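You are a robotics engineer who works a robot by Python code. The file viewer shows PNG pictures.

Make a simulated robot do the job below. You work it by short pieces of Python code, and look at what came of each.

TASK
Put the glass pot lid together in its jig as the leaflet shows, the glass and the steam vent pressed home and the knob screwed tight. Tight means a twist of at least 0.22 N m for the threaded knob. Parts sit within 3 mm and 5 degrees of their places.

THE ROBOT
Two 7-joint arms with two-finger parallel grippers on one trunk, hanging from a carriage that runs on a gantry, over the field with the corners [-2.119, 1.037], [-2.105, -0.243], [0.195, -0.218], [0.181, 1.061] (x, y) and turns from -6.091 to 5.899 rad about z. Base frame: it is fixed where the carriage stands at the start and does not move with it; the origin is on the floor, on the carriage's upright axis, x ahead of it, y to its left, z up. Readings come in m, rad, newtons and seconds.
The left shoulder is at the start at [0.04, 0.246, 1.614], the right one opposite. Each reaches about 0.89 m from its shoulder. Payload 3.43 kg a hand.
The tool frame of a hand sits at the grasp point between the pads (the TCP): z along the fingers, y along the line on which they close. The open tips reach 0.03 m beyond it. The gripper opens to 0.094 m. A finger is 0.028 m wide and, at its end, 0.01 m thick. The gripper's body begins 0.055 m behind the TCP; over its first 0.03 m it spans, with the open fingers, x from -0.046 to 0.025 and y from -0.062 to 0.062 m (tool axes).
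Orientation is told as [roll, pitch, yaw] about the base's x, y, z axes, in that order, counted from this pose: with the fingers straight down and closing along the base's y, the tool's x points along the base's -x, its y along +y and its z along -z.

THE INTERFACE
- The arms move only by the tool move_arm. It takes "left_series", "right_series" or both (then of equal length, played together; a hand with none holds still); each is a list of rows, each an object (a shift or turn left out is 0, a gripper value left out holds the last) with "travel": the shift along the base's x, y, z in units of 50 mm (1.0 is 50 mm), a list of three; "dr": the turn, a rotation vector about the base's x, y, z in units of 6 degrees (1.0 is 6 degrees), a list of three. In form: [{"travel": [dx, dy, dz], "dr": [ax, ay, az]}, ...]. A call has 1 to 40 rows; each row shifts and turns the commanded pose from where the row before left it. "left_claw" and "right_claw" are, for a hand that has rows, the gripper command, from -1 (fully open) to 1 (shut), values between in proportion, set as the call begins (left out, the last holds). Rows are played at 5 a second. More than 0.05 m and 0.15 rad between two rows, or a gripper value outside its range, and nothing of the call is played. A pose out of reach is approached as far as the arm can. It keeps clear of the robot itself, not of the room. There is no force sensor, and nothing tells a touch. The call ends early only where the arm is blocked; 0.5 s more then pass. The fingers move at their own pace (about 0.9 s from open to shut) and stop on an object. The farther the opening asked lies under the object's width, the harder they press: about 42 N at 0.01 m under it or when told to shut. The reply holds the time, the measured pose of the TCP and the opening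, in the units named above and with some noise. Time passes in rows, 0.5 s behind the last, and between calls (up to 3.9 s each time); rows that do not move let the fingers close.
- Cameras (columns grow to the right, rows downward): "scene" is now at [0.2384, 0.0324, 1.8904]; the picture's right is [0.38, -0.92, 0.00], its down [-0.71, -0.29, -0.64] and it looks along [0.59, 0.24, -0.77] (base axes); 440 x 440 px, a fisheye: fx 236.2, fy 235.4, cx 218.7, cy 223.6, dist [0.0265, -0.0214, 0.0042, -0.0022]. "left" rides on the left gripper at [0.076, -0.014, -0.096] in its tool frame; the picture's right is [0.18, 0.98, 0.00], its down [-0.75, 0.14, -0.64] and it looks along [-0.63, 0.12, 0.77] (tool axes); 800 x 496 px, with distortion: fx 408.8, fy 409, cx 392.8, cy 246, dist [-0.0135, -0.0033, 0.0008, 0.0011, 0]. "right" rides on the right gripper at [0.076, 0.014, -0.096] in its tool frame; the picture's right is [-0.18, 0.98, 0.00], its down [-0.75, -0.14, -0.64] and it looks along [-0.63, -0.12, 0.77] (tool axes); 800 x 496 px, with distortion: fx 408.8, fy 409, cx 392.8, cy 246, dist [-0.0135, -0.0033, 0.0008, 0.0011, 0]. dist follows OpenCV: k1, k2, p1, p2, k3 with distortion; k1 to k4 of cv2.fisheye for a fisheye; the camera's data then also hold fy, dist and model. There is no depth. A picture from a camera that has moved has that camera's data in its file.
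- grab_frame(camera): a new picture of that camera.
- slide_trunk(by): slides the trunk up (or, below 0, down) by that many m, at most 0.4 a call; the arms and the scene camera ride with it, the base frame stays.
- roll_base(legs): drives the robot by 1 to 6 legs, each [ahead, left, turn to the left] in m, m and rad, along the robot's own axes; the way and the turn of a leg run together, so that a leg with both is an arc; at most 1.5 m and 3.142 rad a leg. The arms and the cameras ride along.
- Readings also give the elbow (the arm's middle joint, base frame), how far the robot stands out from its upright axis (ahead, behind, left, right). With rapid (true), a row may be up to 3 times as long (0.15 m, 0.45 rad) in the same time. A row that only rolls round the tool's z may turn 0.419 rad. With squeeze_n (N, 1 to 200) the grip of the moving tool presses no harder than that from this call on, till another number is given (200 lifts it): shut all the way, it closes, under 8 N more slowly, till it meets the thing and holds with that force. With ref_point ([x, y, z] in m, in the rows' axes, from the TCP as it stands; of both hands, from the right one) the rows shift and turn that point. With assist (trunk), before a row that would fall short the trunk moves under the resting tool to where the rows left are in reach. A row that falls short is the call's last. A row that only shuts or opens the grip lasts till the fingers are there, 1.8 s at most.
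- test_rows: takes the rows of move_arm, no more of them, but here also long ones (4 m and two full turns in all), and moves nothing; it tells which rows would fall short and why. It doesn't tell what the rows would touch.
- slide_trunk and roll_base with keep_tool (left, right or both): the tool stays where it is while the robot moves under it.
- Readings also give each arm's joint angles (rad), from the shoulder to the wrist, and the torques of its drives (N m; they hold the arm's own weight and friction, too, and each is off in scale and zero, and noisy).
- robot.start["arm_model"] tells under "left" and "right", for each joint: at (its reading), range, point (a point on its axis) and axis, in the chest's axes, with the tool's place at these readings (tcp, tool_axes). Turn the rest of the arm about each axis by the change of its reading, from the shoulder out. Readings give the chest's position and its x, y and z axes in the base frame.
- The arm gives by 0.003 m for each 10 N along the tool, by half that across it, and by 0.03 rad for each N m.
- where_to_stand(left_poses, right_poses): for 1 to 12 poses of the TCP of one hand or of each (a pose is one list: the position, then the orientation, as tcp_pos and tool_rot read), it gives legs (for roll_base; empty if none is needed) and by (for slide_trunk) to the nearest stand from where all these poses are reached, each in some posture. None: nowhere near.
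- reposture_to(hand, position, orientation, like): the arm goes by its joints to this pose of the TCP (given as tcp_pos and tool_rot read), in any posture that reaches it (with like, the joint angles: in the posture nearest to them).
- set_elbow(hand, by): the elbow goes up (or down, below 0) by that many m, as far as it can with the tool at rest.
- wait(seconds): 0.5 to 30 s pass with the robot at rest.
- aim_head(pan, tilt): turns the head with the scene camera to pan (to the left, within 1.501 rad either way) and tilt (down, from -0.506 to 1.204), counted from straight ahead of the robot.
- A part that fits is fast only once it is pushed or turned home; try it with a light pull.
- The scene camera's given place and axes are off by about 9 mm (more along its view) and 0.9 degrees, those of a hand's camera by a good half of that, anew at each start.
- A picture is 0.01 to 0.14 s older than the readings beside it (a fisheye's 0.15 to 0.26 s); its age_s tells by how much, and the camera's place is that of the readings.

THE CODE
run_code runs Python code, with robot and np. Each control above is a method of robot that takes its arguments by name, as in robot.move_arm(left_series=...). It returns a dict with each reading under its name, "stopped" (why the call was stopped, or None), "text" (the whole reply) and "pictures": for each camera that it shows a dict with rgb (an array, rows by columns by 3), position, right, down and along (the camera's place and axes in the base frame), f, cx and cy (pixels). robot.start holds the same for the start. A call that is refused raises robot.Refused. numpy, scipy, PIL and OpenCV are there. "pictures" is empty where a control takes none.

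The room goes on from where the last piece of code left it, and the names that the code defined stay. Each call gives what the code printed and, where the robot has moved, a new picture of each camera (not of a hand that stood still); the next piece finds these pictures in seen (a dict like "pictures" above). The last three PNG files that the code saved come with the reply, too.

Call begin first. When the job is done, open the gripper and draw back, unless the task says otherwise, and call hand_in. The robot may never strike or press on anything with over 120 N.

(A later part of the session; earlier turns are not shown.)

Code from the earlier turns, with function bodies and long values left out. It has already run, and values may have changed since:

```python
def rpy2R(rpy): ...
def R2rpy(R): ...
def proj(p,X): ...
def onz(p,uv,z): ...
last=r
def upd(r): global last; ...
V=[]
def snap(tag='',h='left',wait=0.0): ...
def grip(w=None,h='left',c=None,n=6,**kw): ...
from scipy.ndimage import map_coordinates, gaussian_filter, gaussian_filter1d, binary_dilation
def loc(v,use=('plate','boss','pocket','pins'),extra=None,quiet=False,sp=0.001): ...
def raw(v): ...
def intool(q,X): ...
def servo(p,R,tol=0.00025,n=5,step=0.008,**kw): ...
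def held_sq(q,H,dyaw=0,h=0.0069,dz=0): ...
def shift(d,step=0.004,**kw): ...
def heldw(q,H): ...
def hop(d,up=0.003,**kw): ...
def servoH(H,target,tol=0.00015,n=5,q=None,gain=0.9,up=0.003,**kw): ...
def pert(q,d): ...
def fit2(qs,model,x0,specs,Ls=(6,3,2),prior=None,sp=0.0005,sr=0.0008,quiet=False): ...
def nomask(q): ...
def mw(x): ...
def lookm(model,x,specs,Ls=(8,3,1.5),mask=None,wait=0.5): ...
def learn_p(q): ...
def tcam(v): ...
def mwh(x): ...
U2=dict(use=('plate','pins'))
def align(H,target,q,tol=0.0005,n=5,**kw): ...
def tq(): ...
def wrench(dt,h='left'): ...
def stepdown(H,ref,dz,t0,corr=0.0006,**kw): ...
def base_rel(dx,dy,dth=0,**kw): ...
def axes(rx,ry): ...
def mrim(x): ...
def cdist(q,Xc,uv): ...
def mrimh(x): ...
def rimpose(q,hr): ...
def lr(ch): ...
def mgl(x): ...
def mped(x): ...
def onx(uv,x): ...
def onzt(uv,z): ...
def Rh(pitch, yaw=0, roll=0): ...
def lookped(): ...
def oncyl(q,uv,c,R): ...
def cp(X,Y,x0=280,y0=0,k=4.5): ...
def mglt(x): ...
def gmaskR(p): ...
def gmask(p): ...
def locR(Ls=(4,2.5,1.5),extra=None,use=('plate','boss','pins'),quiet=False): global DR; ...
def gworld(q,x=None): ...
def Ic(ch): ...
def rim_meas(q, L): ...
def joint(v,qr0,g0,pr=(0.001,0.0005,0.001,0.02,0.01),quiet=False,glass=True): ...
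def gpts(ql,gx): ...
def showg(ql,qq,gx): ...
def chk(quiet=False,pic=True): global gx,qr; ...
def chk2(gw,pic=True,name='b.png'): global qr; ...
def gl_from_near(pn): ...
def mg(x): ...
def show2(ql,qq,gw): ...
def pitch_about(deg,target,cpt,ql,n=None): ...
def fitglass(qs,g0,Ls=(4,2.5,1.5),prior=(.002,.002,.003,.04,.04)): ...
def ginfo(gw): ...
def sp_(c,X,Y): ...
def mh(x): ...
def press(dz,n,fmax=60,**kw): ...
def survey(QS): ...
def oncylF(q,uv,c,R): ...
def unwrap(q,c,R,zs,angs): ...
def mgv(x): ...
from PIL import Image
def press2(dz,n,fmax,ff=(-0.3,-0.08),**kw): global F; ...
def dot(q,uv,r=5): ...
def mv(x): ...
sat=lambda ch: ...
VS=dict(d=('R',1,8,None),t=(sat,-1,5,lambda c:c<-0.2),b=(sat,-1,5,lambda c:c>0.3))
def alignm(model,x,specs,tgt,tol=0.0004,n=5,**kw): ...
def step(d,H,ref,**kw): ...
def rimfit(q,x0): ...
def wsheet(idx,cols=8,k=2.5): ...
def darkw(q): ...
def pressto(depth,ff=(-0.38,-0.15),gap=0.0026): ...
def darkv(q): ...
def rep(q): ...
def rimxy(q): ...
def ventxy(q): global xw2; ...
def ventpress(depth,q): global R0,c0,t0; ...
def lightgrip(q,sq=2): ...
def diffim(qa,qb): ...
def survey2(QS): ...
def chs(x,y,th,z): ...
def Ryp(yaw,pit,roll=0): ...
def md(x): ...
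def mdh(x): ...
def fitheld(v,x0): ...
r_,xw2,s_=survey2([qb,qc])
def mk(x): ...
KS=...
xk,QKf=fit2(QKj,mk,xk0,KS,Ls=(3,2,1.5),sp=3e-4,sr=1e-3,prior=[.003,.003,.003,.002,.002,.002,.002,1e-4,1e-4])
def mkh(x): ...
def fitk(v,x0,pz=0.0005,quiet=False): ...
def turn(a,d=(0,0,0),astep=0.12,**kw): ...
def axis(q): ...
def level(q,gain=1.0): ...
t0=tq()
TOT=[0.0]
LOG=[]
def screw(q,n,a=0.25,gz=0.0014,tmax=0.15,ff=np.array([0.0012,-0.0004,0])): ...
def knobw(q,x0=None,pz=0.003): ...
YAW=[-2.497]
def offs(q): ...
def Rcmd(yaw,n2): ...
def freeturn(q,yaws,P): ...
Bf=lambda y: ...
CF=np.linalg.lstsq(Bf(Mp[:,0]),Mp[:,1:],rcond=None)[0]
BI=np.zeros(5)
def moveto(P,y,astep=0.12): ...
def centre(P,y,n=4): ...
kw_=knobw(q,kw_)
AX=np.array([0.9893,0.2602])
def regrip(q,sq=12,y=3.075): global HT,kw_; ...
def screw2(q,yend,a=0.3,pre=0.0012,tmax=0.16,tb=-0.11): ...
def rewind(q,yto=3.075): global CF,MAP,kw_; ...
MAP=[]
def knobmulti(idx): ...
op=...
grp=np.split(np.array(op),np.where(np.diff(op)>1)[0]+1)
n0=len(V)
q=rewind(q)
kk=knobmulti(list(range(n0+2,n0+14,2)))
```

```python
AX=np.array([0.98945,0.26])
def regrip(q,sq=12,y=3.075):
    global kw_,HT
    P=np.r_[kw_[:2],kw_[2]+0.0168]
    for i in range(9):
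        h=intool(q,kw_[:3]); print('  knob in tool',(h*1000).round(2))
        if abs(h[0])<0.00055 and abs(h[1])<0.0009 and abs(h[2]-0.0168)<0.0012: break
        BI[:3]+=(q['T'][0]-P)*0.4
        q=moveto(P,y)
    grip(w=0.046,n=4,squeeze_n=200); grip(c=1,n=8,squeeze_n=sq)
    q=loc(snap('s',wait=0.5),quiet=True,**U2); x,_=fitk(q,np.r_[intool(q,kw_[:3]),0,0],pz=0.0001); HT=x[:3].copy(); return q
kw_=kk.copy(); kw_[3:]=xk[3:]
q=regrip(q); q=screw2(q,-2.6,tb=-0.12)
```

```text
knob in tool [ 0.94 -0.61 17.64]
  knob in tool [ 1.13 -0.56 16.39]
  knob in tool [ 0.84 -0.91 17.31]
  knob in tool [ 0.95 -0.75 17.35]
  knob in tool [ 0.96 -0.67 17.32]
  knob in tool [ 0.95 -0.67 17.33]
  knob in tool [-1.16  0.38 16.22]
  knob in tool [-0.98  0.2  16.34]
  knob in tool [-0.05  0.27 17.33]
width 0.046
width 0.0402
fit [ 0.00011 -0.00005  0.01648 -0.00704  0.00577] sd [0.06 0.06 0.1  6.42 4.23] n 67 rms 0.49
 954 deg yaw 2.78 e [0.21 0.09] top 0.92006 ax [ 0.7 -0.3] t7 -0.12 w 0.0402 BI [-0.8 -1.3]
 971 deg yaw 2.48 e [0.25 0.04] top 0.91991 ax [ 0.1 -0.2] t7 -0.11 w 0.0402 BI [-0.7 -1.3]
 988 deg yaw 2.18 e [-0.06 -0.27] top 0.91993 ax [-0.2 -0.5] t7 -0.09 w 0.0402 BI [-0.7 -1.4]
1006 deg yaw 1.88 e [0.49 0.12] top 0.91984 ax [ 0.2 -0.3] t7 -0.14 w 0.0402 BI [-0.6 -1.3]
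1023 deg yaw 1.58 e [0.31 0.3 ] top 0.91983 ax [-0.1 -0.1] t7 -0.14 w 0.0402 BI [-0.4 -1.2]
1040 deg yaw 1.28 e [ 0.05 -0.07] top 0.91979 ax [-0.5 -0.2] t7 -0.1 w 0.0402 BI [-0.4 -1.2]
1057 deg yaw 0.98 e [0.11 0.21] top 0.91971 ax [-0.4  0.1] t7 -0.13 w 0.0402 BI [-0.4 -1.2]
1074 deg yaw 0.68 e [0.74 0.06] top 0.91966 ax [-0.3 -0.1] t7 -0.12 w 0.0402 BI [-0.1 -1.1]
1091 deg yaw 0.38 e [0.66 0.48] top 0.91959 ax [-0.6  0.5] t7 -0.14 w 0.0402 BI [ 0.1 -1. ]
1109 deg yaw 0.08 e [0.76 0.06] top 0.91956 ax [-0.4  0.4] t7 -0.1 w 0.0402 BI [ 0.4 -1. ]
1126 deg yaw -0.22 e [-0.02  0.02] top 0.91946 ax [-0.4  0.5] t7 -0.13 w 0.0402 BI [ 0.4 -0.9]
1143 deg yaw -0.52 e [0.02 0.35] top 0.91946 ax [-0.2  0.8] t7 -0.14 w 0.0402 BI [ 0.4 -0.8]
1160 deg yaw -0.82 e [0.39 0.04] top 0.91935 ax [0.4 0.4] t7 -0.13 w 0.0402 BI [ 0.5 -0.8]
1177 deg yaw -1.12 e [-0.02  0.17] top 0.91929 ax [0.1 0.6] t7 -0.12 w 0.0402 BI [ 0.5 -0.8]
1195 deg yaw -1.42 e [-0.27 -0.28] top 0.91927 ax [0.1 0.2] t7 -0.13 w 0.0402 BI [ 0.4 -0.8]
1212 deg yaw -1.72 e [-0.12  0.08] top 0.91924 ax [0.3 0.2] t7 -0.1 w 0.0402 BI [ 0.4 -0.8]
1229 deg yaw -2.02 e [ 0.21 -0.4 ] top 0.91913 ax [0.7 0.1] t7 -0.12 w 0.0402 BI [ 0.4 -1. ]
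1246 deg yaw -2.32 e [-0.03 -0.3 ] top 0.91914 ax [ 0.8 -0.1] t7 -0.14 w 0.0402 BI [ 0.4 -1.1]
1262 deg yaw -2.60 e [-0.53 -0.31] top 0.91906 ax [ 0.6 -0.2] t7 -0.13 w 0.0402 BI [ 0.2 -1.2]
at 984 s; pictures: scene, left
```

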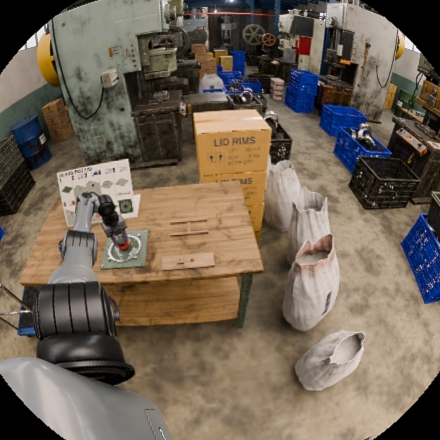

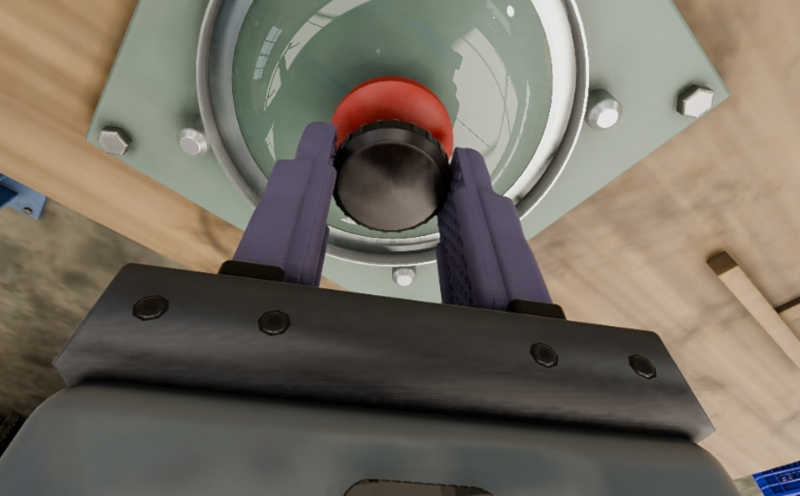

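```python
def ventaz(q):
    try:
        u=dot(q,dot(q,proj(q,xw2[:3]),r=7)); X=onz(q,u,0.8905)
        return np.degrees(np.arctan2(X[1]-r_[1],X[0]-r_[0])),1000*np.linalg.norm(X[:2]-r_[:2])
    except Exception as e: return (np.nan,np.nan)
def screw3(q,yend,a=0.2,pre=0.0012,tmax=0.13,tb=-0.125):
    while YAW[0]>yend+1e-6:
        y=max(YAW[0]-a,yend); TOT[0]+=YAW[0]-y
        P=np.r_[AX-(rpy2R([0,0,y])@HT)[:2],q['T'][0][2]-pre]
        q=moveto(P,y,astep=0.07); k=heldw(q,HT); e=k[:2]-AX; az=ventaz(q)
        BI[:2]+=np.clip(e*0.3,-0.0005,0.0005); BI[3:]+=np.radians(axis(q))*0.2
        print('%4.0f deg yaw %.3f/%.3f e'%(np.degrees(TOT[0]),y,R2rpy(q['T'][1])[2]),(e*1000).round(2),'top %.5f'%k[2],'ax',axis(q).round(1),'t7',q['t7'],'w',last['left_grip_width'],'vent %.1f %.1f'%az)
        LOG.append((TOT[0],k,q['t7'],len(V)-1))
        if abs(q['t7']-tb)>tmax or np.abs(e).max()>0.002 or abs(az[0]+88.6)>2: break
    return q
n0=len(V); q=rewind(q,2.8); kk=knobmulti(list(range(n0+2,n0+13,2))); kw_=kk.copy(); kw_[3:]=xk[3:]
q=regrip(q,y=2.8); q=screw3(q,0.2)
```

```text
width 0.0615
knob [989.59 260.17 919.74] tool spring-back [-1.4  0.2  0.2]
map rms [0.47 0.77 0.84 2.38 2.26]
vent [990.4  223.28 890.4 ] rim [989.36 260.65] azimuth -88.4 dist 37.38
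fit [0.9895  0.25998 0.91943 0.01804 0.02108 0.0025  0.0083  0.012   0.02724] sd [0.05 0.05 0.08 0.02 0.02 0.01 0.01 0.01 0.01] n 548 rms 0.52
  knob in tool [ 0.02 -0.94 18.3 ]
  knob in tool [ 0.39 -0.69 16.93]
width 0.0454
width 0.0408
fit [0.00037 0.00005 0.01715 0.01395 0.00263] sd [0.06 0.05 0.1  5.99 3.76] n 72 rms 0.37
1273 deg yaw 2.600/2.595 e [-0.66 -0.44] top 0.91946 ax [ 0.3 -0.2] t7 -0.12 w 0.0408 vent -88.2 37.3
1285 deg yaw 2.400/2.391 e [-0.57 -0.5 ] top 0.91940 ax [ 0.4 -0.6] t7 -0.13 w 0.0408 vent -88.1 37.3
1296 deg yaw 2.200/2.188 e [-0.73 -0.09] top 0.91936 ax [ 0.  -0.2] t7 -0.12 w 0.0408 vent -88.1 37.4
1308 deg yaw 2.000/1.990 e [-0.07 -0.27] top 0.91928 ax [ 0.5 -0.3] t7 -0.08 w 0.0408 vent -88.1 37.3
1319 deg yaw 1.800/1.791 e [ 0.05 -0.39] top 0.91920 ax [ 0.4 -0.4] t7 -0.13 w 0.0408 vent -88.3 37.3
1331 deg yaw 1.600/1.595 e [-0.37 -0.02] top 0.91923 ax [ 0.1 -0.1] t7 -0.1 w 0.0408 vent -88.6 37.3
1342 deg yaw 1.400/1.394 e [-0.61  0.01] top 0.91923 ax [-0.2 -0.2] t7 -0.11 w 0.0408 vent -88.7 37.3
1354 deg yaw 1.200/1.197 e [-0.65  0.16] top 0.91914 ax [-0.4 -0.2] t7 -0.11 w 0.0408 vent -88.7 37.3
1365 deg yaw 1.000/0.998 e [0.19 0.6 ] top 0.91919 ax [-0.3 -0.2] t7 -0.16 w 0.0408 vent -88.4 37.3
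1377 deg yaw 0.800/0.789 e [0.5  1.05] top 0.91919 ax [-0.7 -0.1] t7 -0.14 w 0.0408 vent -88.7 37.4
1388 deg yaw 0.600/0.586 e [1.06 0.64] top 0.91918 ax [-0.3 -0. ] t7 -0.16 w 0.0408 vent -88.7 37.4
1399 deg yaw 0.400/0.395 e [0.02 0.02] top 0.91910 ax [-0.4  0.1] t7 -0.17 w 0.0408 vent -88.8 37.3
1411 deg yaw 0.200/0.194 e [-0.18 -0.08] top 0.91908 ax [-0.4 -0. ] t7 -0.15 w 0.0408 vent -88.8 37.2
at 1018 s; pictures: scene, left
```

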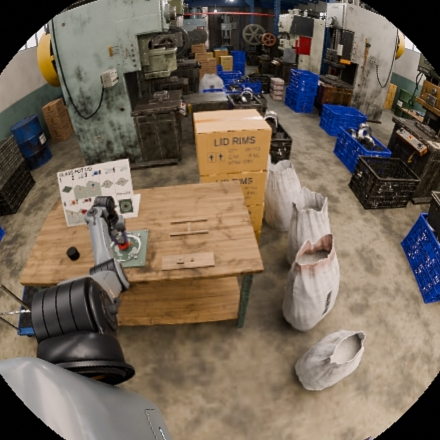

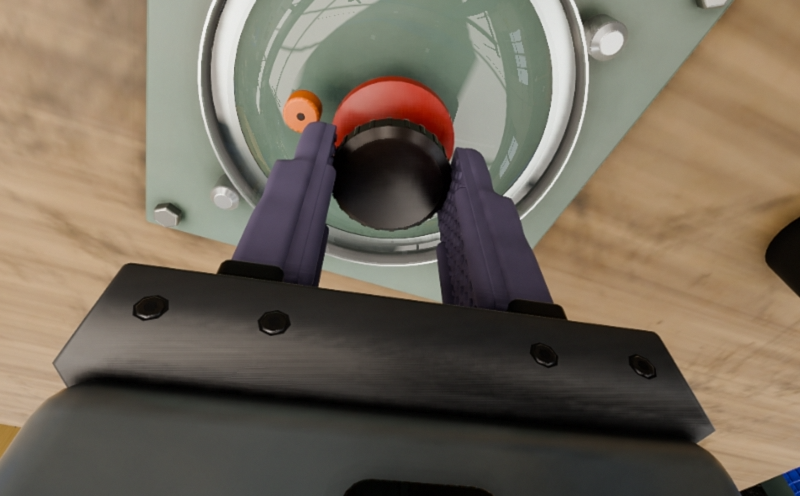

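```python
def cycle(q,sq=12,**kw):
    global kw_
    n0=len(V); q=rewind(q,2.8); kk=knobmulti(list(range(n0+2,len(V)-1))); kw_=kk.copy(); kw_[3:]=xk[3:]
    q=regrip(q,sq=sq,y=2.8); return screw3(q,0.1,**kw)
q=cycle(q)
```

```text
width 0.062
knob [989.39 259.68 919.37] tool spring-back [-0.1 -1.   1.2]
map rms [0.56 0.8  1.   2.52 2.41]
vent [990.37 223.23 890.42] rim [989.32 260.64] azimuth -88.4 dist 37.42
fit [0.98947 0.25997 0.91891 0.01806 0.0211  0.0025  0.0083  0.012   0.02724] sd [0.05 0.07 0.12 0.02 0.02 0.01 0.01 0.01 0.01] n 553 rms 0.53
  knob in tool [ 0.37 -1.15 18.92]
  knob in tool [ 0.86 -0.46 17.44]
  knob in tool [ 0.69 -0.45 17.67]
  knob in tool [-0.14 -0.32 17.56]
width 0.0458
width 0.0408
fit [-0.00025 -0.00003  0.01753 -0.00014  0.00408] sd [0.06 0.05 0.1  6.78 4.43] n 75 rms 0.51
1422 deg yaw 2.600/2.593 e [ 0.07 -0.35] top 0.91889 ax [ 0.4 -0.5] t7 -0.13 w 0.0408 vent -88.3 37.4
1434 deg yaw 2.400/2.394 e [ 0.24 -0.21] top 0.91889 ax [ 0.5 -0.4] t7 -0.13 w 0.0408 vent -88.2 37.4
1445 deg yaw 2.200/2.195 e [ 0.25 -0.24] top 0.91878 ax [ 0.1 -0.4] t7 -0.12 w 0.0408 vent -88.1 37.4
1457 deg yaw 2.000/1.994 e [ 0.27 -0.19] top 0.91879 ax [ 0.2 -0.3] t7 -0.14 w 0.0408 vent -88.3 37.3
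1468 deg yaw 1.800/1.795 e [ 0.32 -0.1 ] top 0.91881 ax [ 0.1 -0.3] t7 -0.15 w 0.0408 vent -88.3 37.3
1480 deg yaw 1.600/1.597 e [0.12 0.02] top 0.91869 ax [-0.1 -0.1] t7 -0.11 w 0.0408 vent -88.4 37.2
1491 deg yaw 1.400/1.389 e [-0.2  -0.12] top 0.91864 ax [-0.4 -0.3] t7 -0.11 w 0.0408 vent -88.7 37.4
1503 deg yaw 1.200/1.196 e [-0.13  0.18] top 0.91862 ax [-0.4 -0.1] t7 -0.15 w 0.0408 vent -88.6 37.3
1514 deg yaw 1.000/1.000 e [-0.17  0.32] top 0.91860 ax [-0.5  0.1] t7 -0.14 w 0.0408 vent -88.6 37.2
1526 deg yaw 0.800/0.800 e [-0.41 -0.05] top 0.91856 ax [-0.6  0.1] t7 -0.12 w 0.0408 vent -88.8 37.3
1537 deg yaw 0.600/0.597 e [-0.37 -0.19] top 0.91854 ax [-0.5  0.1] t7 -0.14 w 0.0408 vent -88.8 37.3
1548 deg yaw 0.400/0.391 e [-0.13  0.13] top 0.91849 ax [-0.2  0.4] t7 -0.16 w 0.0408 vent -88.8 37.2
1560 deg yaw 0.200/0.190 e [-0.1   0.07] top 0.91843 ax [-0.2  0.3] t7 -0.13 w 0.0408 vent -88.7 37.2
1566 deg yaw 0.100/0.095 e [0.23 0.27] top 0.91852 ax [-0.1  0.5] t7 -0.11 w 0.0408 vent -88.2 37.1
at 1046 s; pictures: scene, left
```

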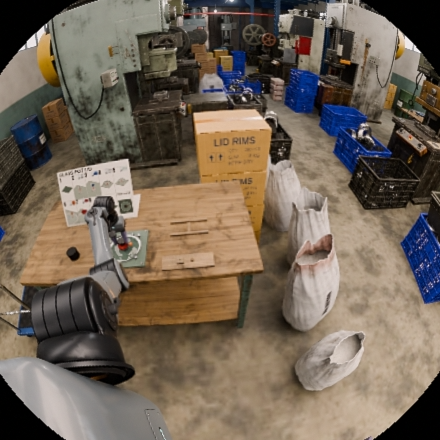

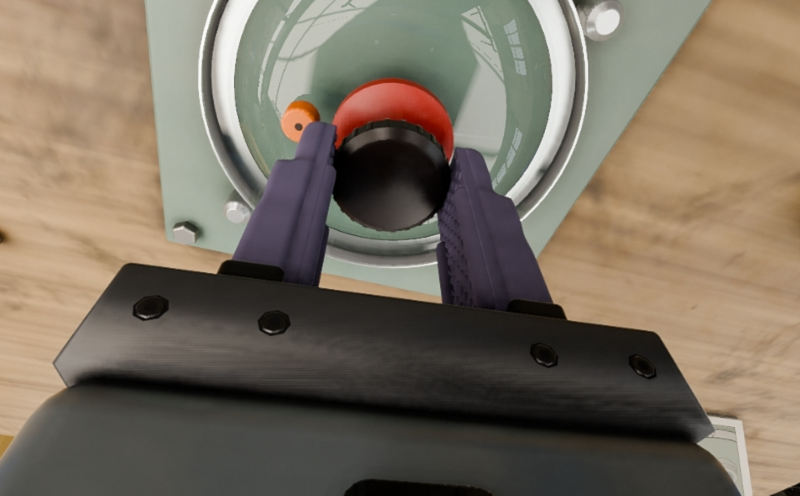

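```python
q=cycle(q)
```

```text
width 0.0621
knob [989.54 260.1  918.81] tool spring-back [-0.4  0.7  1.2]
map rms [0.73 0.82 1.1  2.49 2.46]
vent [990.42 223.29 890.05] rim [989.35 260.62] azimuth -88.4 dist 37.34
fit [0.98954 0.26009 0.91823 0.01809 0.02112 0.0025  0.0083  0.012   0.02724] sd [0.05 0.06 0.11 0.02 0.02 0.01 0.01 0.01 0.01] n 549 rms 0.47
  knob in tool [ 2.27 -1.11 18.37]
  knob in tool [ 0.69 -0.6  18.33]
  knob in tool [ 0.79  0.1  17.44]
  knob in tool [ 0.63 -0.39 17.49]
  knob in tool [-0.33 -0.38 16.44]
width 0.0462
width 0.0406
fit [ 0.00007  0.       0.01658  0.00328 -0.00451] sd [0.06 0.05 0.1  6.26 4.13] n 69 rms 0.41
1577 deg yaw 2.600/2.600 e [ 0.24 -0.47] top 0.91825 ax [ 0.5 -0.3] t7 -0.15 w 0.0406 vent -88.3 37.3
1589 deg yaw 2.400/2.396 e [ 0.47 -0.4 ] top 0.91827 ax [ 0.5 -0.4] t7 -0.12 w 0.0406 vent -88.0 37.2
1600 deg yaw 2.200/2.197 e [ 0.02 -0.21] top 0.91824 ax [ 0.1 -0.3] t7 -0.13 w 0.0406 vent -88.0 37.2
1611 deg yaw 2.000/1.999 e [ 0.15 -0.1 ] top 0.91812 ax [ 0.2 -0.4] t7 -0.1 w 0.0406 vent -88.3 37.3
1623 deg yaw 1.800/1.799 e [ 0.15 -0.08] top 0.91807 ax [ 0.1 -0.4] t7 -0.16 w 0.0406 vent -88.3 37.3
1634 deg yaw 1.600/1.598 e [0.02 0.03] top 0.91809 ax [-0.1 -0.2] t7 -0.16 w 0.0406 vent -88.4 37.3
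1646 deg yaw 1.400/1.401 e [ 0.18 -0.03] top 0.91800 ax [-0.1  0.1] t7 -0.16 w 0.0406 vent -88.6 37.6
1657 deg yaw 1.200/1.197 e [-0.06  0.16] top 0.91794 ax [-0.4 -0.2] t7 -0.12 w 0.0406 vent -88.8 37.4
1669 deg yaw 1.000/0.997 e [-0.07  0.25] top 0.91793 ax [-0.5 -0.1] t7 -0.13 w 0.0406 vent -88.8 37.1
1680 deg yaw 0.800/0.796 e [-0.07  0.  ] top 0.91796 ax [-0.5 -0.1] t7 -0.17 w 0.0406 vent -89.0 37.3
1692 deg yaw 0.600/0.595 e [ 0.02 -0.25] top 0.91797 ax [-0.5 -0.2] t7 -0.13 w 0.0406 vent -88.8 37.4
1703 deg yaw 0.400/0.400 e [-0.2  -0.11] top 0.91797 ax [-0.7  0.1] t7 -0.17 w 0.0406 vent -88.9 37.3
1715 deg yaw 0.200/0.195 e [ 0.17 -0.06] top 0.91790 ax [-0.3  0.1] t7 -0.11 w 0.0406 vent -88.7 37.1
1720 deg yaw 0.100/0.100 e [ 0.26 -0.03] top 0.91792 ax [-0.3  0.3] t7 -0.16 w 0.0406 vent -88.6 37.1
at 1076 s; pictures: scene
```

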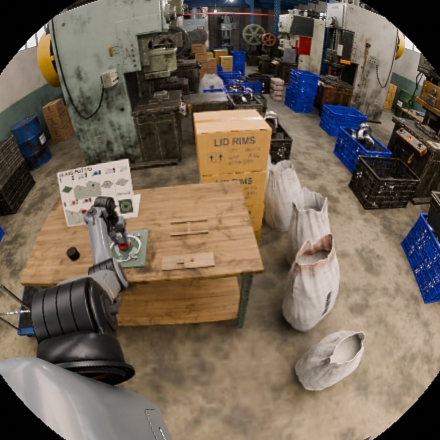

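```python
def ribs(idx,H):
    rows=[]
    for i in idx:
        qt=tcam(V[i]); a=np.linspace(-1.1,1.1,440); out=[]
        for d in np.linspace(0.003,0.008,10):
            X=np.c_[H[0]+0.0212*np.cos(a),H[1]+0.0212*np.sin(a),0*a+H[2]+d]; u=proj(qt,X)
            out.append(map_coordinates(V[i]['rgb'].astype(float).mean(2),u.T[::-1],order=1))
        o=np.array(out); o=o-gaussian_filter1d(o,25,axis=1); o=o/(o.std()+1e-6)*45+128
        rows.append(np.clip(o,0,255)); rows.append(np.zeros((1,440)))
    Image.fromarray(np.vstack(rows).astype(np.uint8)).resize((1320,len(idx)*11*4),Image.BICUBIC).save('a.png')
ribs([l[3] for l in LOG[-14:]],HT)
```

```text
at 1076 s; pictures: a.png
```

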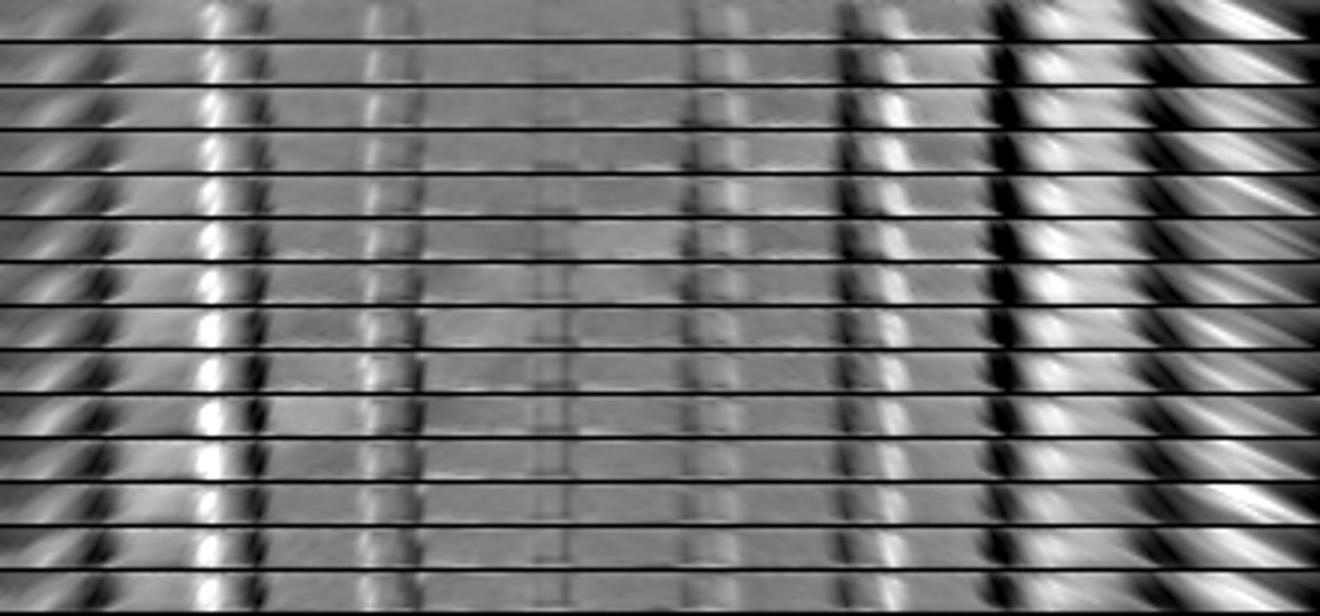

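```python
nl=len(LOG); q=cycle(q); ribs([l[3] for l in LOG[nl:]],HT)
```

```text
width 0.0625
knob [989.6  259.94 918.79] tool spring-back [-0.3 -0.4  0.6]
map rms [0.77 0.83 1.14 2.49 2.54]
vent [990.3  223.31 890.41] rim [989.28 260.71] azimuth -88.4 dist 37.41
fit [0.98945 0.25998 0.91836 0.01806 0.0211  0.0025  0.0083  0.012   0.02724] sd [0.05 0.06 0.11 0.02 0.02 0.01 0.01 0.01 0.01] n 554 rms 0.53
  knob in tool [ 1.06 -1.9  17.58]
  knob in tool [ 1.46 -0.74 17.71]
  knob in tool [ 0.42 -0.28 17.88]
width 0.0455
width 0.0405
fit [ 0.00043 -0.00003  0.01788  0.00092  0.00293] sd [0.06 0.05 0.1  6.69 4.33] n 76 rms 0.52
1732 deg yaw 2.600/2.602 e [-0.07 -0.11] top 0.91833 ax [ 0.4 -0.4] t7 -0.18 w 0.0405 vent -88.4 37.3
1743 deg yaw 2.400/2.398 e [ 0.13 -0.13] top 0.91837 ax [ 0.5 -0.5] t7 -0.18 w 0.0405 vent -88.4 37.3
1755 deg yaw 2.200/2.197 e [ 0.07 -0.07] top 0.91836 ax [ 0.2 -0.4] t7 -0.16 w 0.0405 vent -88.4 37.3
1766 deg yaw 2.000/2.001 e [0.24 0.22] top 0.91831 ax [ 0.2 -0.2] t7 -0.19 w 0.0405 vent -88.3 37.3
1778 deg yaw 1.800/1.796 e [0.04 0.2 ] top 0.91827 ax [ 0.1 -0.3] t7 -0.17 w 0.0405 vent -88.5 37.3
1789 deg yaw 1.600/1.599 e [0.23 0.23] top 0.91824 ax [ 0.  -0.2] t7 -0.23 w 0.0405 vent -88.4 37.3
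1801 deg yaw 1.400/1.398 e [-0.22  0.05] top 0.91808 ax [-0.5 -0.4] t7 -0.26 w 0.0405 vent -88.8 37.5
at 1098 s; pictures: scene, left, a.png
```

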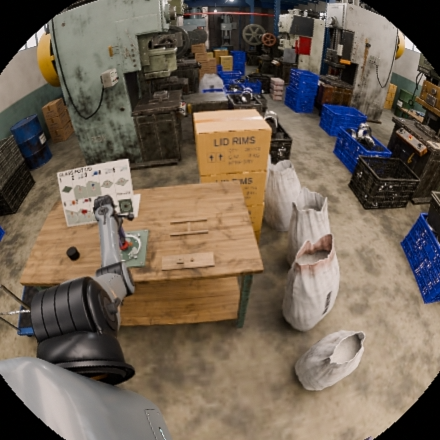

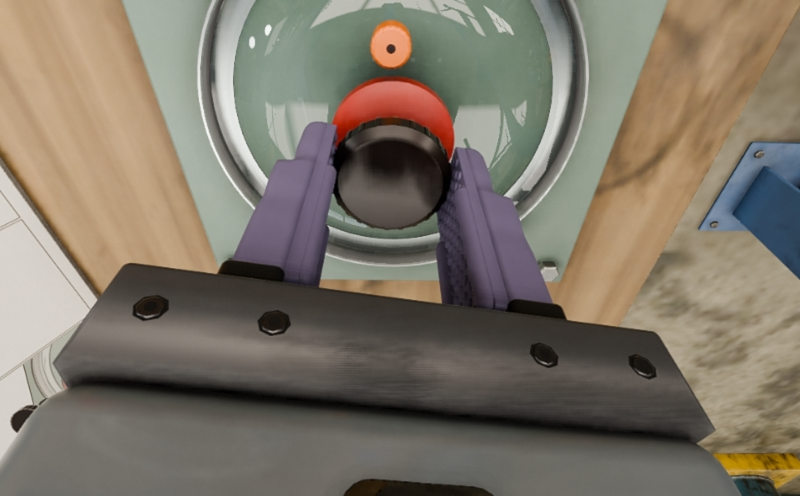

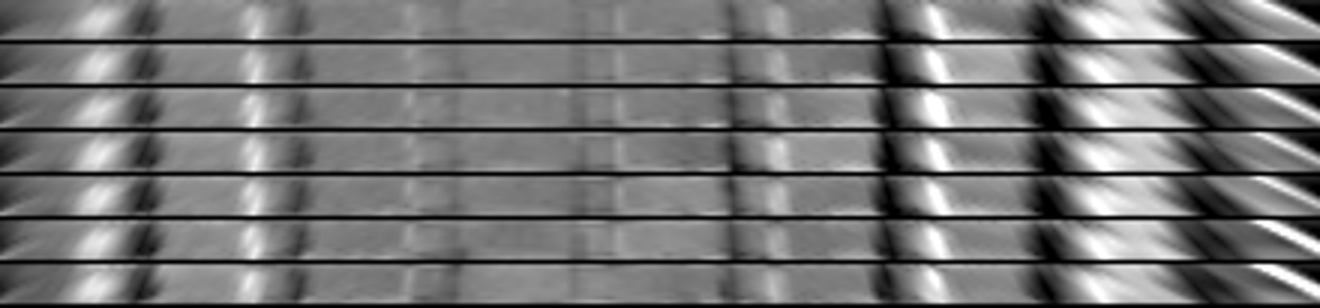

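```python
def tighten(q,n,a=0.12,goal=0.33,pre=0.0012,zero=-0.11):
    for i in range(n):
        y=YAW[0]-a; TOT[0]+=a
        P=np.r_[AX-(rpy2R([0,0,y])@HT)[:2],q['T'][0][2]-pre]
        q=moveto(P,y,astep=0.04); ts=[q['t7']]
        for j in range(2): upd(robot.wait(seconds=0.5)); ts.append(tq()[6])
        k=heldw(q,HT); e=k[:2]-AX; az=ventaz(q); tw=zero-np.mean(ts)
        BI[:2]+=np.clip(e*0.2,-0.0004,0.0004); BI[3:]+=np.radians(axis(q))*0.15
        print('%4.0f deg yaw %.3f/%.3f e'%(np.degrees(TOT[0]),y,R2rpy(q['T'][1])[2]),(e*1000).round(2),'top %.5f'%k[2],'ax',axis(q).round(1),'t7',ts,'twist %.2f'%tw,'w',last['left_grip_width'],'vent %.1f %.1f'%az)
        LOG.append((TOT[0],k,q['t7'],len(V)-1))
        if tw>goal or np.abs(e).max()>0.002 or abs(az[0]+88.6)>2: break
    return q
nl=len(LOG)-1; q=tighten(q,8); ribs([l[3] for l in LOG[nl:]],HT)
```

```text
1807 deg yaw 1.280/1.284 e [0.02 0.24] top 0.91804 ax [-0.3 -0.2] t7 [np.float64(-0.27), np.float64(-0.21), np.float64(-0.18)] twist 0.11 w 0.0405 vent -88.6 37.3
1814 deg yaw 1.160/1.162 e [0.   0.25] top 0.91804 ax [-0.4 -0.1] t7 [np.float64(-0.28), np.float64(-0.23), np.float64(-0.19)] twist 0.12 w 0.0405 vent -88.6 37.3
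1821 deg yaw 1.040/1.038 e [0.13 0.34] top 0.91796 ax [-0.4 -0.1] t7 [np.float64(-0.25), np.float64(-0.19), np.float64(-0.15)] twist 0.09 w 0.0405 vent -88.6 37.3
1828 deg yaw 0.920/0.925 e [0.17 0.28] top 0.91795 ax [-0.3  0.1] t7 [np.float64(-0.29), np.float64(-0.25), np.float64(-0.21)] twist 0.14 w 0.0405 vent -88.6 37.3
1835 deg yaw 0.800/0.805 e [0.19 0.11] top 0.91799 ax [-0.2  0.2] t7 [np.float64(-0.3), np.float64(-0.25), np.float64(-0.2)] twist 0.14 w 0.0405 vent -88.7 37.4
1842 deg yaw 0.680/0.684 e [0.07 0.22] top 0.91793 ax [-0.4  0.2] t7 [np.float64(-0.33), np.float64(-0.24), np.float64(-0.21)] twist 0.15 w 0.0405 vent -88.9 37.4
1849 deg yaw 0.560/0.563 e [0.1  0.18] top 0.91785 ax [-0.3  0. ] t7 [np.float64(-0.29), np.float64(-0.27), np.float64(-0.24)] twist 0.16 w 0.0405 vent -88.9 37.4
1856 deg yaw 0.440/0.444 e [ 0.24 -0.07] top 0.91786 ax [-0.3 -0. ] t7 [np.float64(-0.34), np.float64(-0.27), np.float64(-0.2)] twist 0.16 w 0.0405 vent -89.8 37.5
at 1115 s; pictures: scene, left, a.png
```

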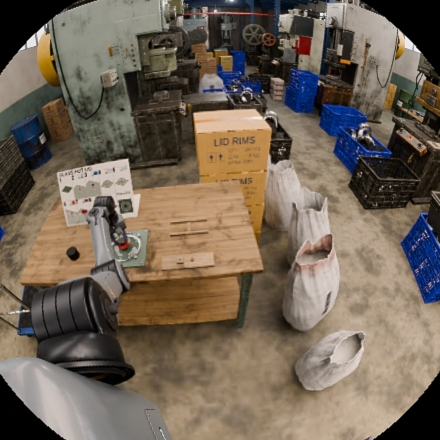

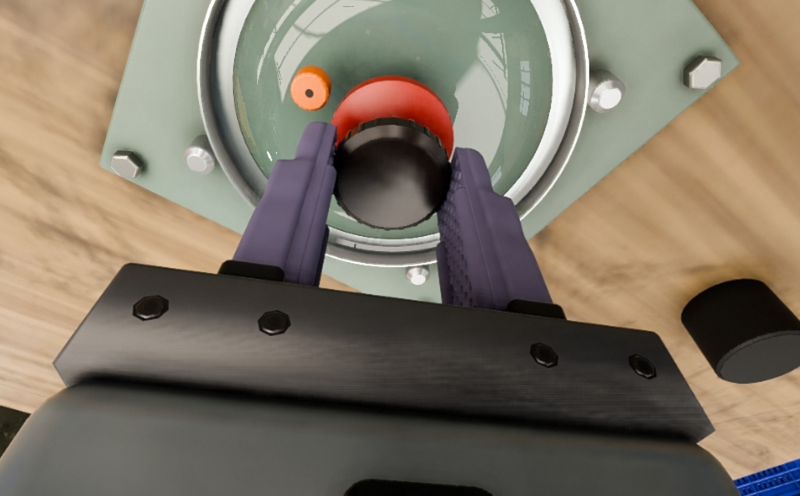

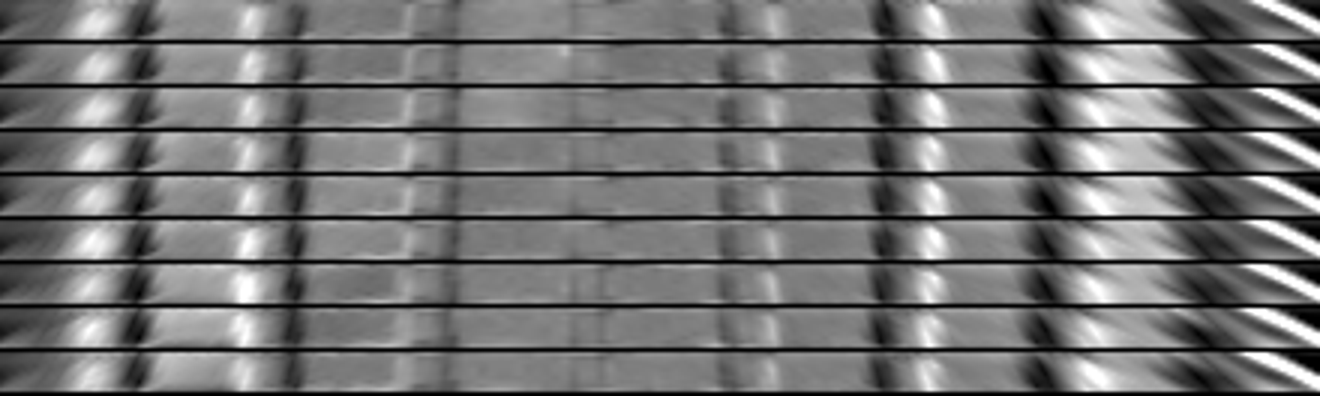

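```python
q=loc(snap('s',wait=0.5),quiet=True,**U2); print('vent now',ventaz(q),rimxy(q),tq()[6])
def tighten(q,n,a=0.12,goal=0.33,pre=0.0012,zero=-0.11,azlim=2.5):
    for i in range(n):
        y=YAW[0]-a; TOT[0]+=a
        P=np.r_[AX-(rpy2R([0,0,y])@HT)[:2],q['T'][0][2]-pre]
        q=moveto(P,y,astep=0.04); ts=[float(q['t7'])]
        upd(robot.wait(seconds=0.5)); ts.append(float(tq()[6]))
        k=heldw(q,HT); e=k[:2]-AX; az=ventaz(q); tw=zero-ts[0]
        BI[:2]+=np.clip(e*0.2,-0.0004,0.0004); BI[3:]+=np.radians(axis(q))*0.15
        print('%4.0f deg yaw %.3f/%.3f e'%(np.degrees(TOT[0]),y,R2rpy(q['T'][1])[2]),(e*1000).round(2),'top %.5f'%k[2],'ax',axis(q).round(1),'t7',ts,'twist %.2f'%tw,'w',last['left_grip_width'],'vent %.1f %.1f'%az)
        LOG.append((TOT[0],k,q['t7'],len(V)-1))
        if tw>goal or np.abs(e).max()>0.002 or abs(az[0]+88.9)>azlim: break
    return q
nl=len(LOG)-1; q=tighten(q,4,a=0.03,azlim=1.8); ribs([l[3] for l in LOG[nl:]],HT)
```

```text
vent now (np.float64(-89.92988129543795), np.float64(37.49037807183538)) [0.9896 0.2604] -0.18
1857 deg yaw 0.410/0.412 e [0.13 0.1 ] top 0.91783 ax [-0.3  0.1] t7 [-0.3, -0.26] twist 0.19 w 0.0405 vent -90.2 37.4
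1859 deg yaw 0.380/0.389 e [0.11 0.05] top 0.91781 ax [-0.3  0.1] t7 [-0.32, -0.27] twist 0.21 w 0.0405 vent -90.5 37.4
1861 deg yaw 0.350/0.352 e [ 0.26 -0.02] top 0.91784 ax [-0.3  0. ] t7 [-0.35, -0.28] twist 0.24 w 0.0405 vent -90.3 37.5
1862 deg yaw 0.320/0.320 e [0.12 0.02] top 0.91782 ax [-0.3  0.1] t7 [-0.34, -0.26] twist 0.23 w 0.0405 vent -91.0 37.5
at 1119 s; pictures: scene, left, a.png
```

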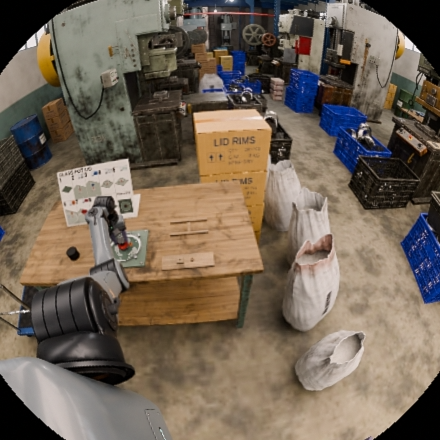

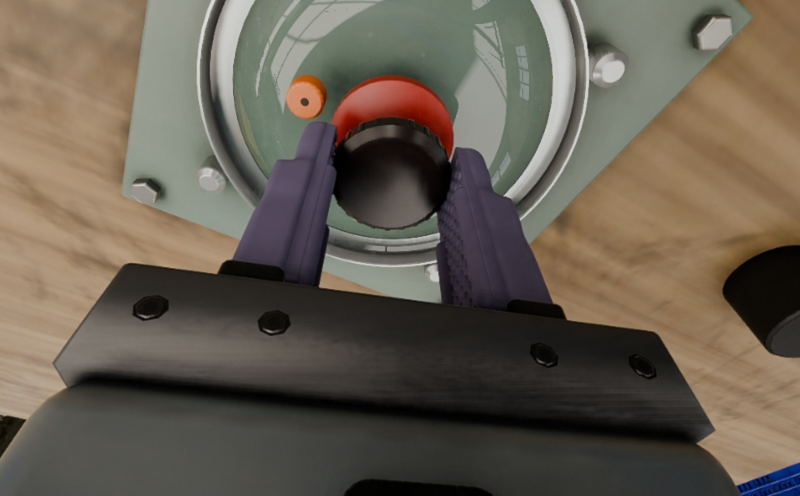

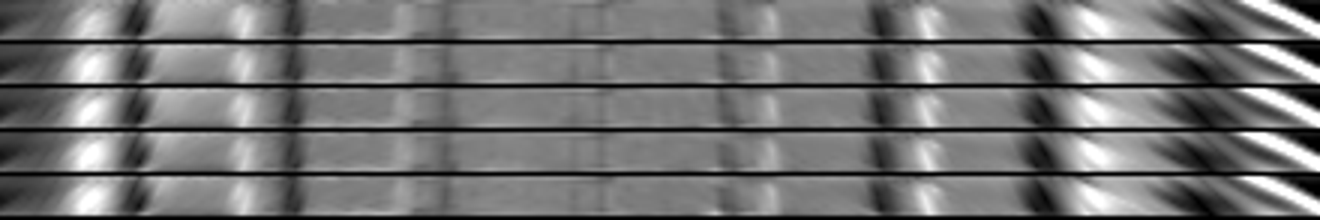

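```python
n0=len(V); q=rewind(q,2.6); kk=knobmulti(list(range(n0+2,len(V)-1))); kw_=kk.copy(); kw_[3:]=xk[3:]
q=regrip(q,sq=24,y=2.6); print(ventaz(q),tq()[6])
```

```text
width 0.0619
knob [989.41 259.84 918.51] tool spring-back [0.2 0.9 0.8]
map rms [0.79 0.82 1.13 2.5  2.63]
vent [989.07 223.07 890.42] rim [989.27 260.53] azimuth -90.3 dist 37.47
fit [0.98945 0.26    0.91827 0.01805 0.02106 0.0025  0.0083  0.012   0.02724] sd [0.05 0.08 0.14 0.02 0.03 0.01 0.01 0.01 0.01] n 461 rms 0.43
  knob in tool [ 0.88 -0.85 17.6 ]
  knob in tool [ 1.03 -0.83 17.53]
  knob in tool [ 0.44  0.77 17.75]
width 0.0455
width 0.0407
fit [ 0.00067 -0.00001  0.01677  0.00328  0.01148] sd [0.06 0.05 0.1  6.41 3.98] n 71 rms 0.41
(np.float64(-90.00066038299424), np.float64(37.35260512558874)) -0.13
at 1133 s; pictures: scene, left
```

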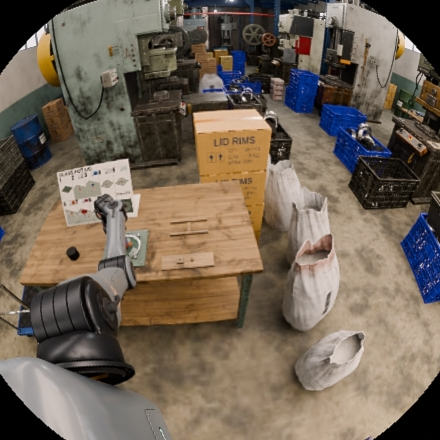

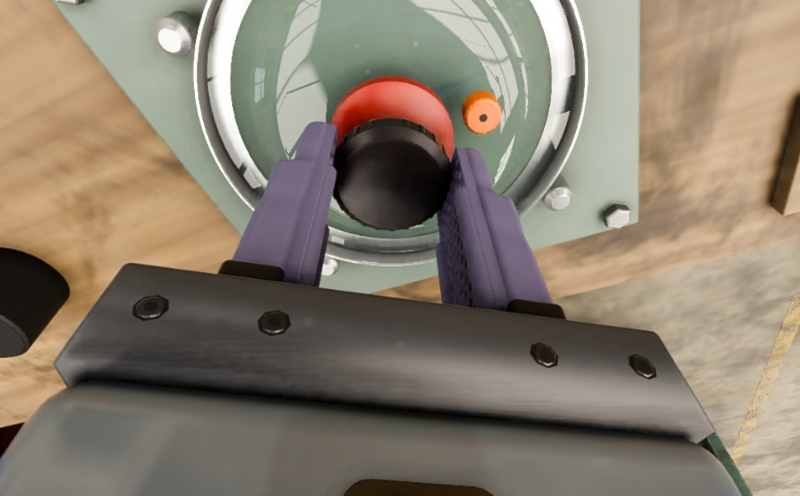

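```python
def tighten2(q,n,a=0.08,goal=0.33,pre=0.005,zero=-0.11,azlim=2.5):
    for i in range(n):
        y=YAW[0]-a; TOT[0]+=a
        P=np.r_[AX-(rpy2R([0,0,y])@HT)[:2]+np.array([-0.38,-0.13])*(pre-0.0012),q['T'][0][2]-pre]
        q=moveto(P,y,astep=0.04); ts=[float(q['t7'])]; F=wrench(tq()-t0)
        upd(robot.wait(seconds=0.5)); ts.append(float(tq()[6]))
        k=heldw(q,HT); e=k[:2]-AX; az=ventaz(q); tw=zero-ts[0]
        BI[:2]+=np.clip(e*0.2,-0.0004,0.0004); BI[3:]+=np.radians(axis(q))*0.15
        print('%4.0f deg yaw %.3f/%.3f e'%(np.degrees(TOT[0]),y,R2rpy(q['T'][1])[2]),(e*1000).round(2),'top %.5f'%k[2],'ax',axis(q).round(1),'t7',ts,'twist %.2f'%tw,'F',F[:3].round(0),'w',last['left_grip_width'],'vent %.1f %.1f'%az)
        LOG.append((TOT[0],k,q['t7'],len(V)-1))
        if tw>goal or np.abs(e).max()>0.002 or abs(az[0]+89.2)>azlim: break
    return q
t0=tq(); nl=len(LOG)
q=tighten2(q,1,a=0.0); q=tighten2(q,8); ribs([l[3] for l in LOG[nl:]],HT)
```

```text
1862 deg yaw 2.600/2.596 e [ 0.07 -0.01] top 0.91827 ax [ 0.8 -0.2] t7 [-0.15, -0.16] twist 0.04 F [-4. -0.  8.] w 0.0407 vent -89.9 37.4
1867 deg yaw 2.520/2.525 e [-0.02 -0.18] top 0.91825 ax [ 0.4 -0.3] t7 [-0.38, -0.29] twist 0.27 F [-2. -1.  9.] w 0.0407 vent -90.0 37.5
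1872 deg yaw 2.440/2.446 e [0.14 0.02] top 0.91830 ax [ 0.4 -0.1] t7 [-0.37, -0.3] twist 0.26 F [-4. -1.  9.] w 0.0407 vent -90.0 37.4
1876 deg yaw 2.360/2.365 e [ 0.02 -0.05] top 0.91826 ax [ 0.3 -0.2] t7 [-0.33, -0.32] twist 0.22 F [2. 0. 7.] w 0.0407 vent -90.1 37.5
1881 deg yaw 2.280/2.289 e [ 0.04 -0.15] top 0.91824 ax [ 0.2 -0.2] t7 [-0.35, -0.31] twist 0.24 F [2. 0. 7.] w 0.0407 vent -90.0 37.6
1885 deg yaw 2.200/2.207 e [-0.08 -0.07] top 0.91824 ax [ 0.1 -0.1] t7 [-0.4, -0.31] twist 0.29 F [3. 0. 5.] w 0.0407 vent -90.1 37.5
1890 deg yaw 2.120/2.125 e [-0.13 -0.2 ] top 0.91820 ax [ 0.  -0.3] t7 [-0.4, -0.32] twist 0.29 F [4. 3. 4.] w 0.0407 vent -90.2 37.6
1894 deg yaw 2.040/2.043 e [-0.06 -0.18] top 0.91819 ax [ 0.  -0.2] t7 [-0.42, -0.34] twist 0.31 F [3. 3. 5.] w 0.0407 vent -90.2 37.6
1899 deg yaw 1.960/1.964 e [0.16 0.1 ] top 0.91817 ax [ 0.1 -0.4] t7 [-0.41, -0.31] twist 0.30 F [0. 2. 7.] w 0.0407 vent -90.0 37.4
at 1145 s; pictures: scene, left, a.png
```

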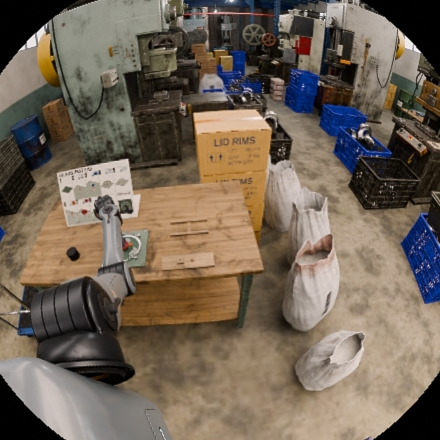

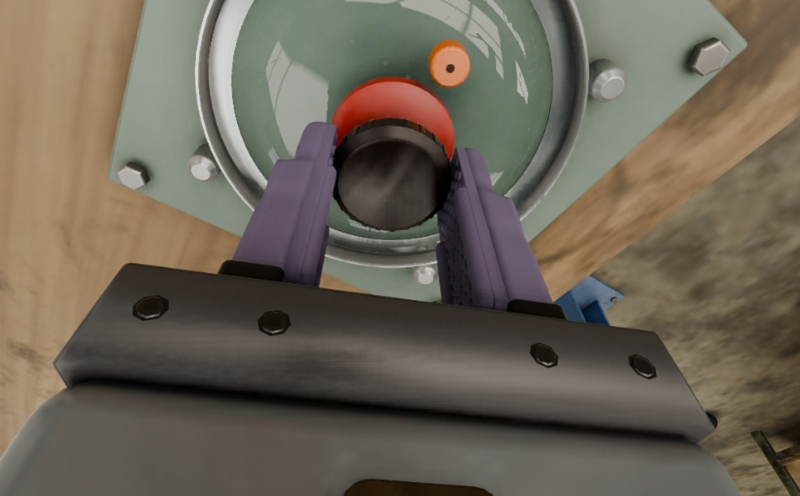

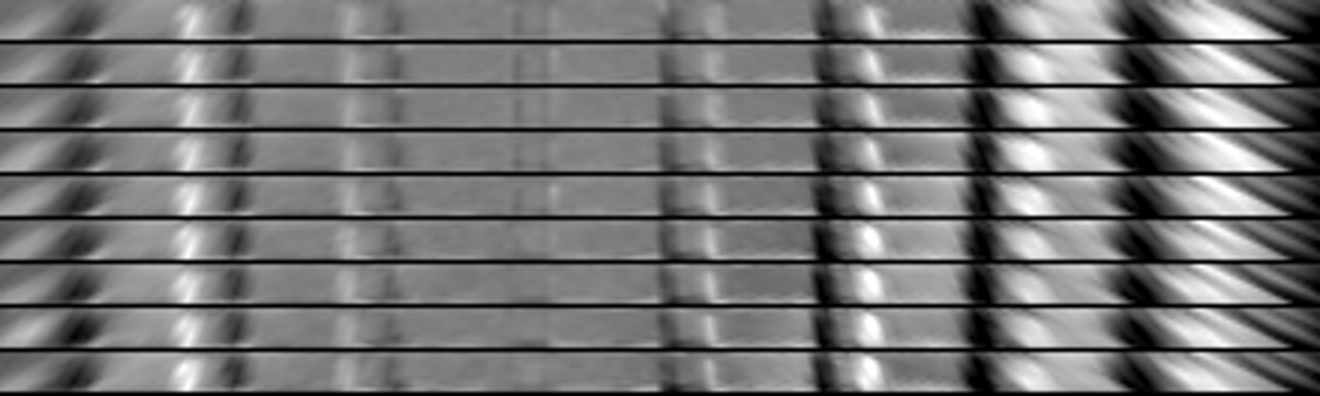

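```python
nl=len(LOG)
q=tighten2(q,12,a=0.1,goal=0.42,pre=0.006); ribs([l[3] for l in LOG[nl:]],HT)
```

```text
1905 deg yaw 1.860/1.865 e [-0.05 -0.04] top 0.91817 ax [-0.1 -0.4] t7 [-0.44, -0.31] twist 0.33 F [6. 3. 4.] w 0.0407 vent -90.2 37.5
1911 deg yaw 1.760/1.767 e [-0.1   0.03] top 0.91817 ax [-0.1 -0.3] t7 [-0.45, -0.36] twist 0.34 F [5. 3. 5.] w 0.0407 vent -90.5 37.5
1916 deg yaw 1.660/1.667 e [-0.08  0.13] top 0.91817 ax [-0.1 -0.3] t7 [-0.47, -0.35] twist 0.36 F [4. 2. 5.] w 0.0407 vent -90.5 37.4
1922 deg yaw 1.560/1.568 e [-0.05  0.07] top 0.91814 ax [-0.2 -0.3] t7 [-0.49, -0.36] twist 0.38 F [4. 2. 6.] w 0.0407 vent -90.5 37.4
1928 deg yaw 1.460/1.469 e [-0.07  0.48] top 0.91814 ax [-0.2 -0.3] t7 [-0.48, -0.34] twist 0.37 F [5. 2. 6.] w 0.0407 vent -90.5 37.0
1933 deg yaw 1.360/1.372 e [-0.07 -0.1 ] top 0.91813 ax [-0.3 -0.3] t7 [-0.5, -0.44] twist 0.39 F [4. 1. 6.] w 0.0407 vent -90.6 37.6
1939 deg yaw 1.260/1.271 e [-0.13 -0.16] top 0.91807 ax [-0.4 -0.4] t7 [-0.45, -0.37] twist 0.34 F [2. 1. 7.] w 0.0407 vent -90.8 37.6
1945 deg yaw 1.160/1.169 e [-0.21  0.08] top 0.91802 ax [-0.7 -0.3] t7 [-0.5, -0.4] twist 0.39 F [7. 1. 5.] w 0.0407 vent -91.3 37.5
1951 deg yaw 1.060/1.074 e [0.03 0.16] top 0.91796 ax [-0.5 -0.1] t7 [-0.55, -0.41] twist 0.44 F [3. 0. 7.] w 0.0407 vent -91.3 37.4
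at 1157 s; pictures: scene, left, a.png
```

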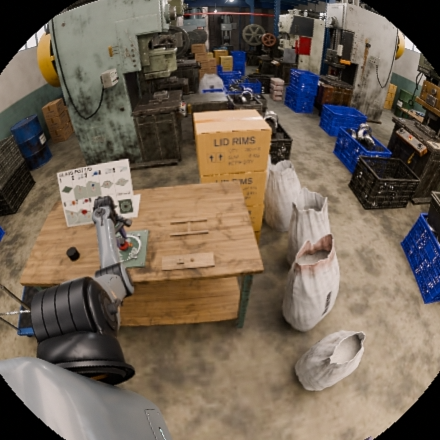

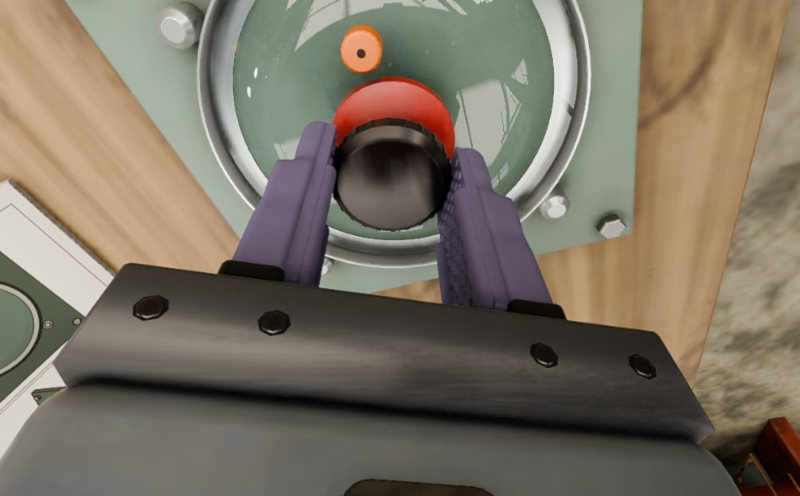

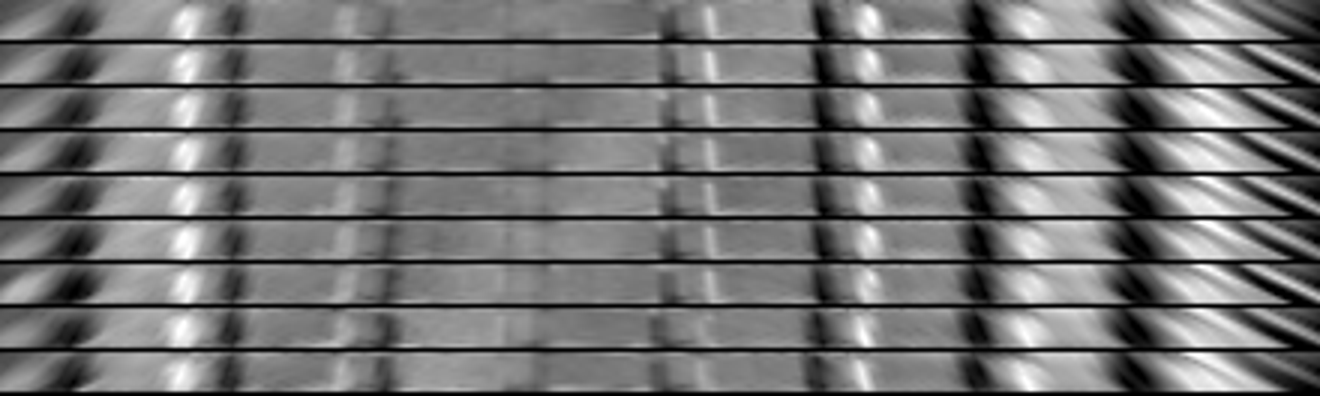

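```python
y=YAW[0]+0.008
P=np.r_[AX-(rpy2R([0,0,y])@HT)[:2],q['T'][0][2]-0.002]; q=moveto(P+[-0.0005,0,0],y)
P[2]=q['T'][0][2]; q=moveto(P,y); qg1=loc(snap('p',wait=0.5),quiet=True,**U2); t0=tq(); off0=qg1['T'][0]-qg1['cmd'][0]; ref=qg1['T'][0].copy()
ra=rimfit(qg1,r_); print('rim',ra[:5].round(5),ventaz(qg1),t0[6])
for i in range(5):
    q,e,g=step([0,0,0.0007],np.zeros(3),ref,**U2)
    print('    rim d',((rimfit(q,ra)-ra)[:5]*1000).round(2),tq()[6])
    if e[2]>0.0009: break
diffim(qg1,q)
```

```text
rim [ 0.9891  0.2602  0.8628  0.0029 -0.003 ] (np.float64(-91.37216430532106), np.float64(37.46737284668089)) -0.19
 e [0.   0.02 0.01] give [ 0.    0.02 -0.69] F [-0.5 -0.3  0.5] w 0.0407
    rim d [ 0.01  0.11  0.04 -3.87  0.31] -0.2
 e [-0.06 -0.08  0.15] give [-0.06 -0.08 -1.25] F [ 2.9  0.6 -2.3] w 0.0407
    rim d [ 0.    0.05  0.14  0.3  -1.21] -0.19
 e [-0.37 -0.12  0.62] give [-0.37 -0.12 -1.48] F [ 2.2  0.7 -3.2] w 0.0407
    rim d [ 0.01  0.11  0.56  4.39 -2.61] -0.19
 e [-0.6  -0.34  1.09] give [-0.6  -0.34 -1.71] F [ 3.1  0.6 -3.6] w 0.0407
    rim d [-0.02  0.24  1.1   6.79 -7.46] -0.19
at 1162 s; pictures: scene, a.png
```

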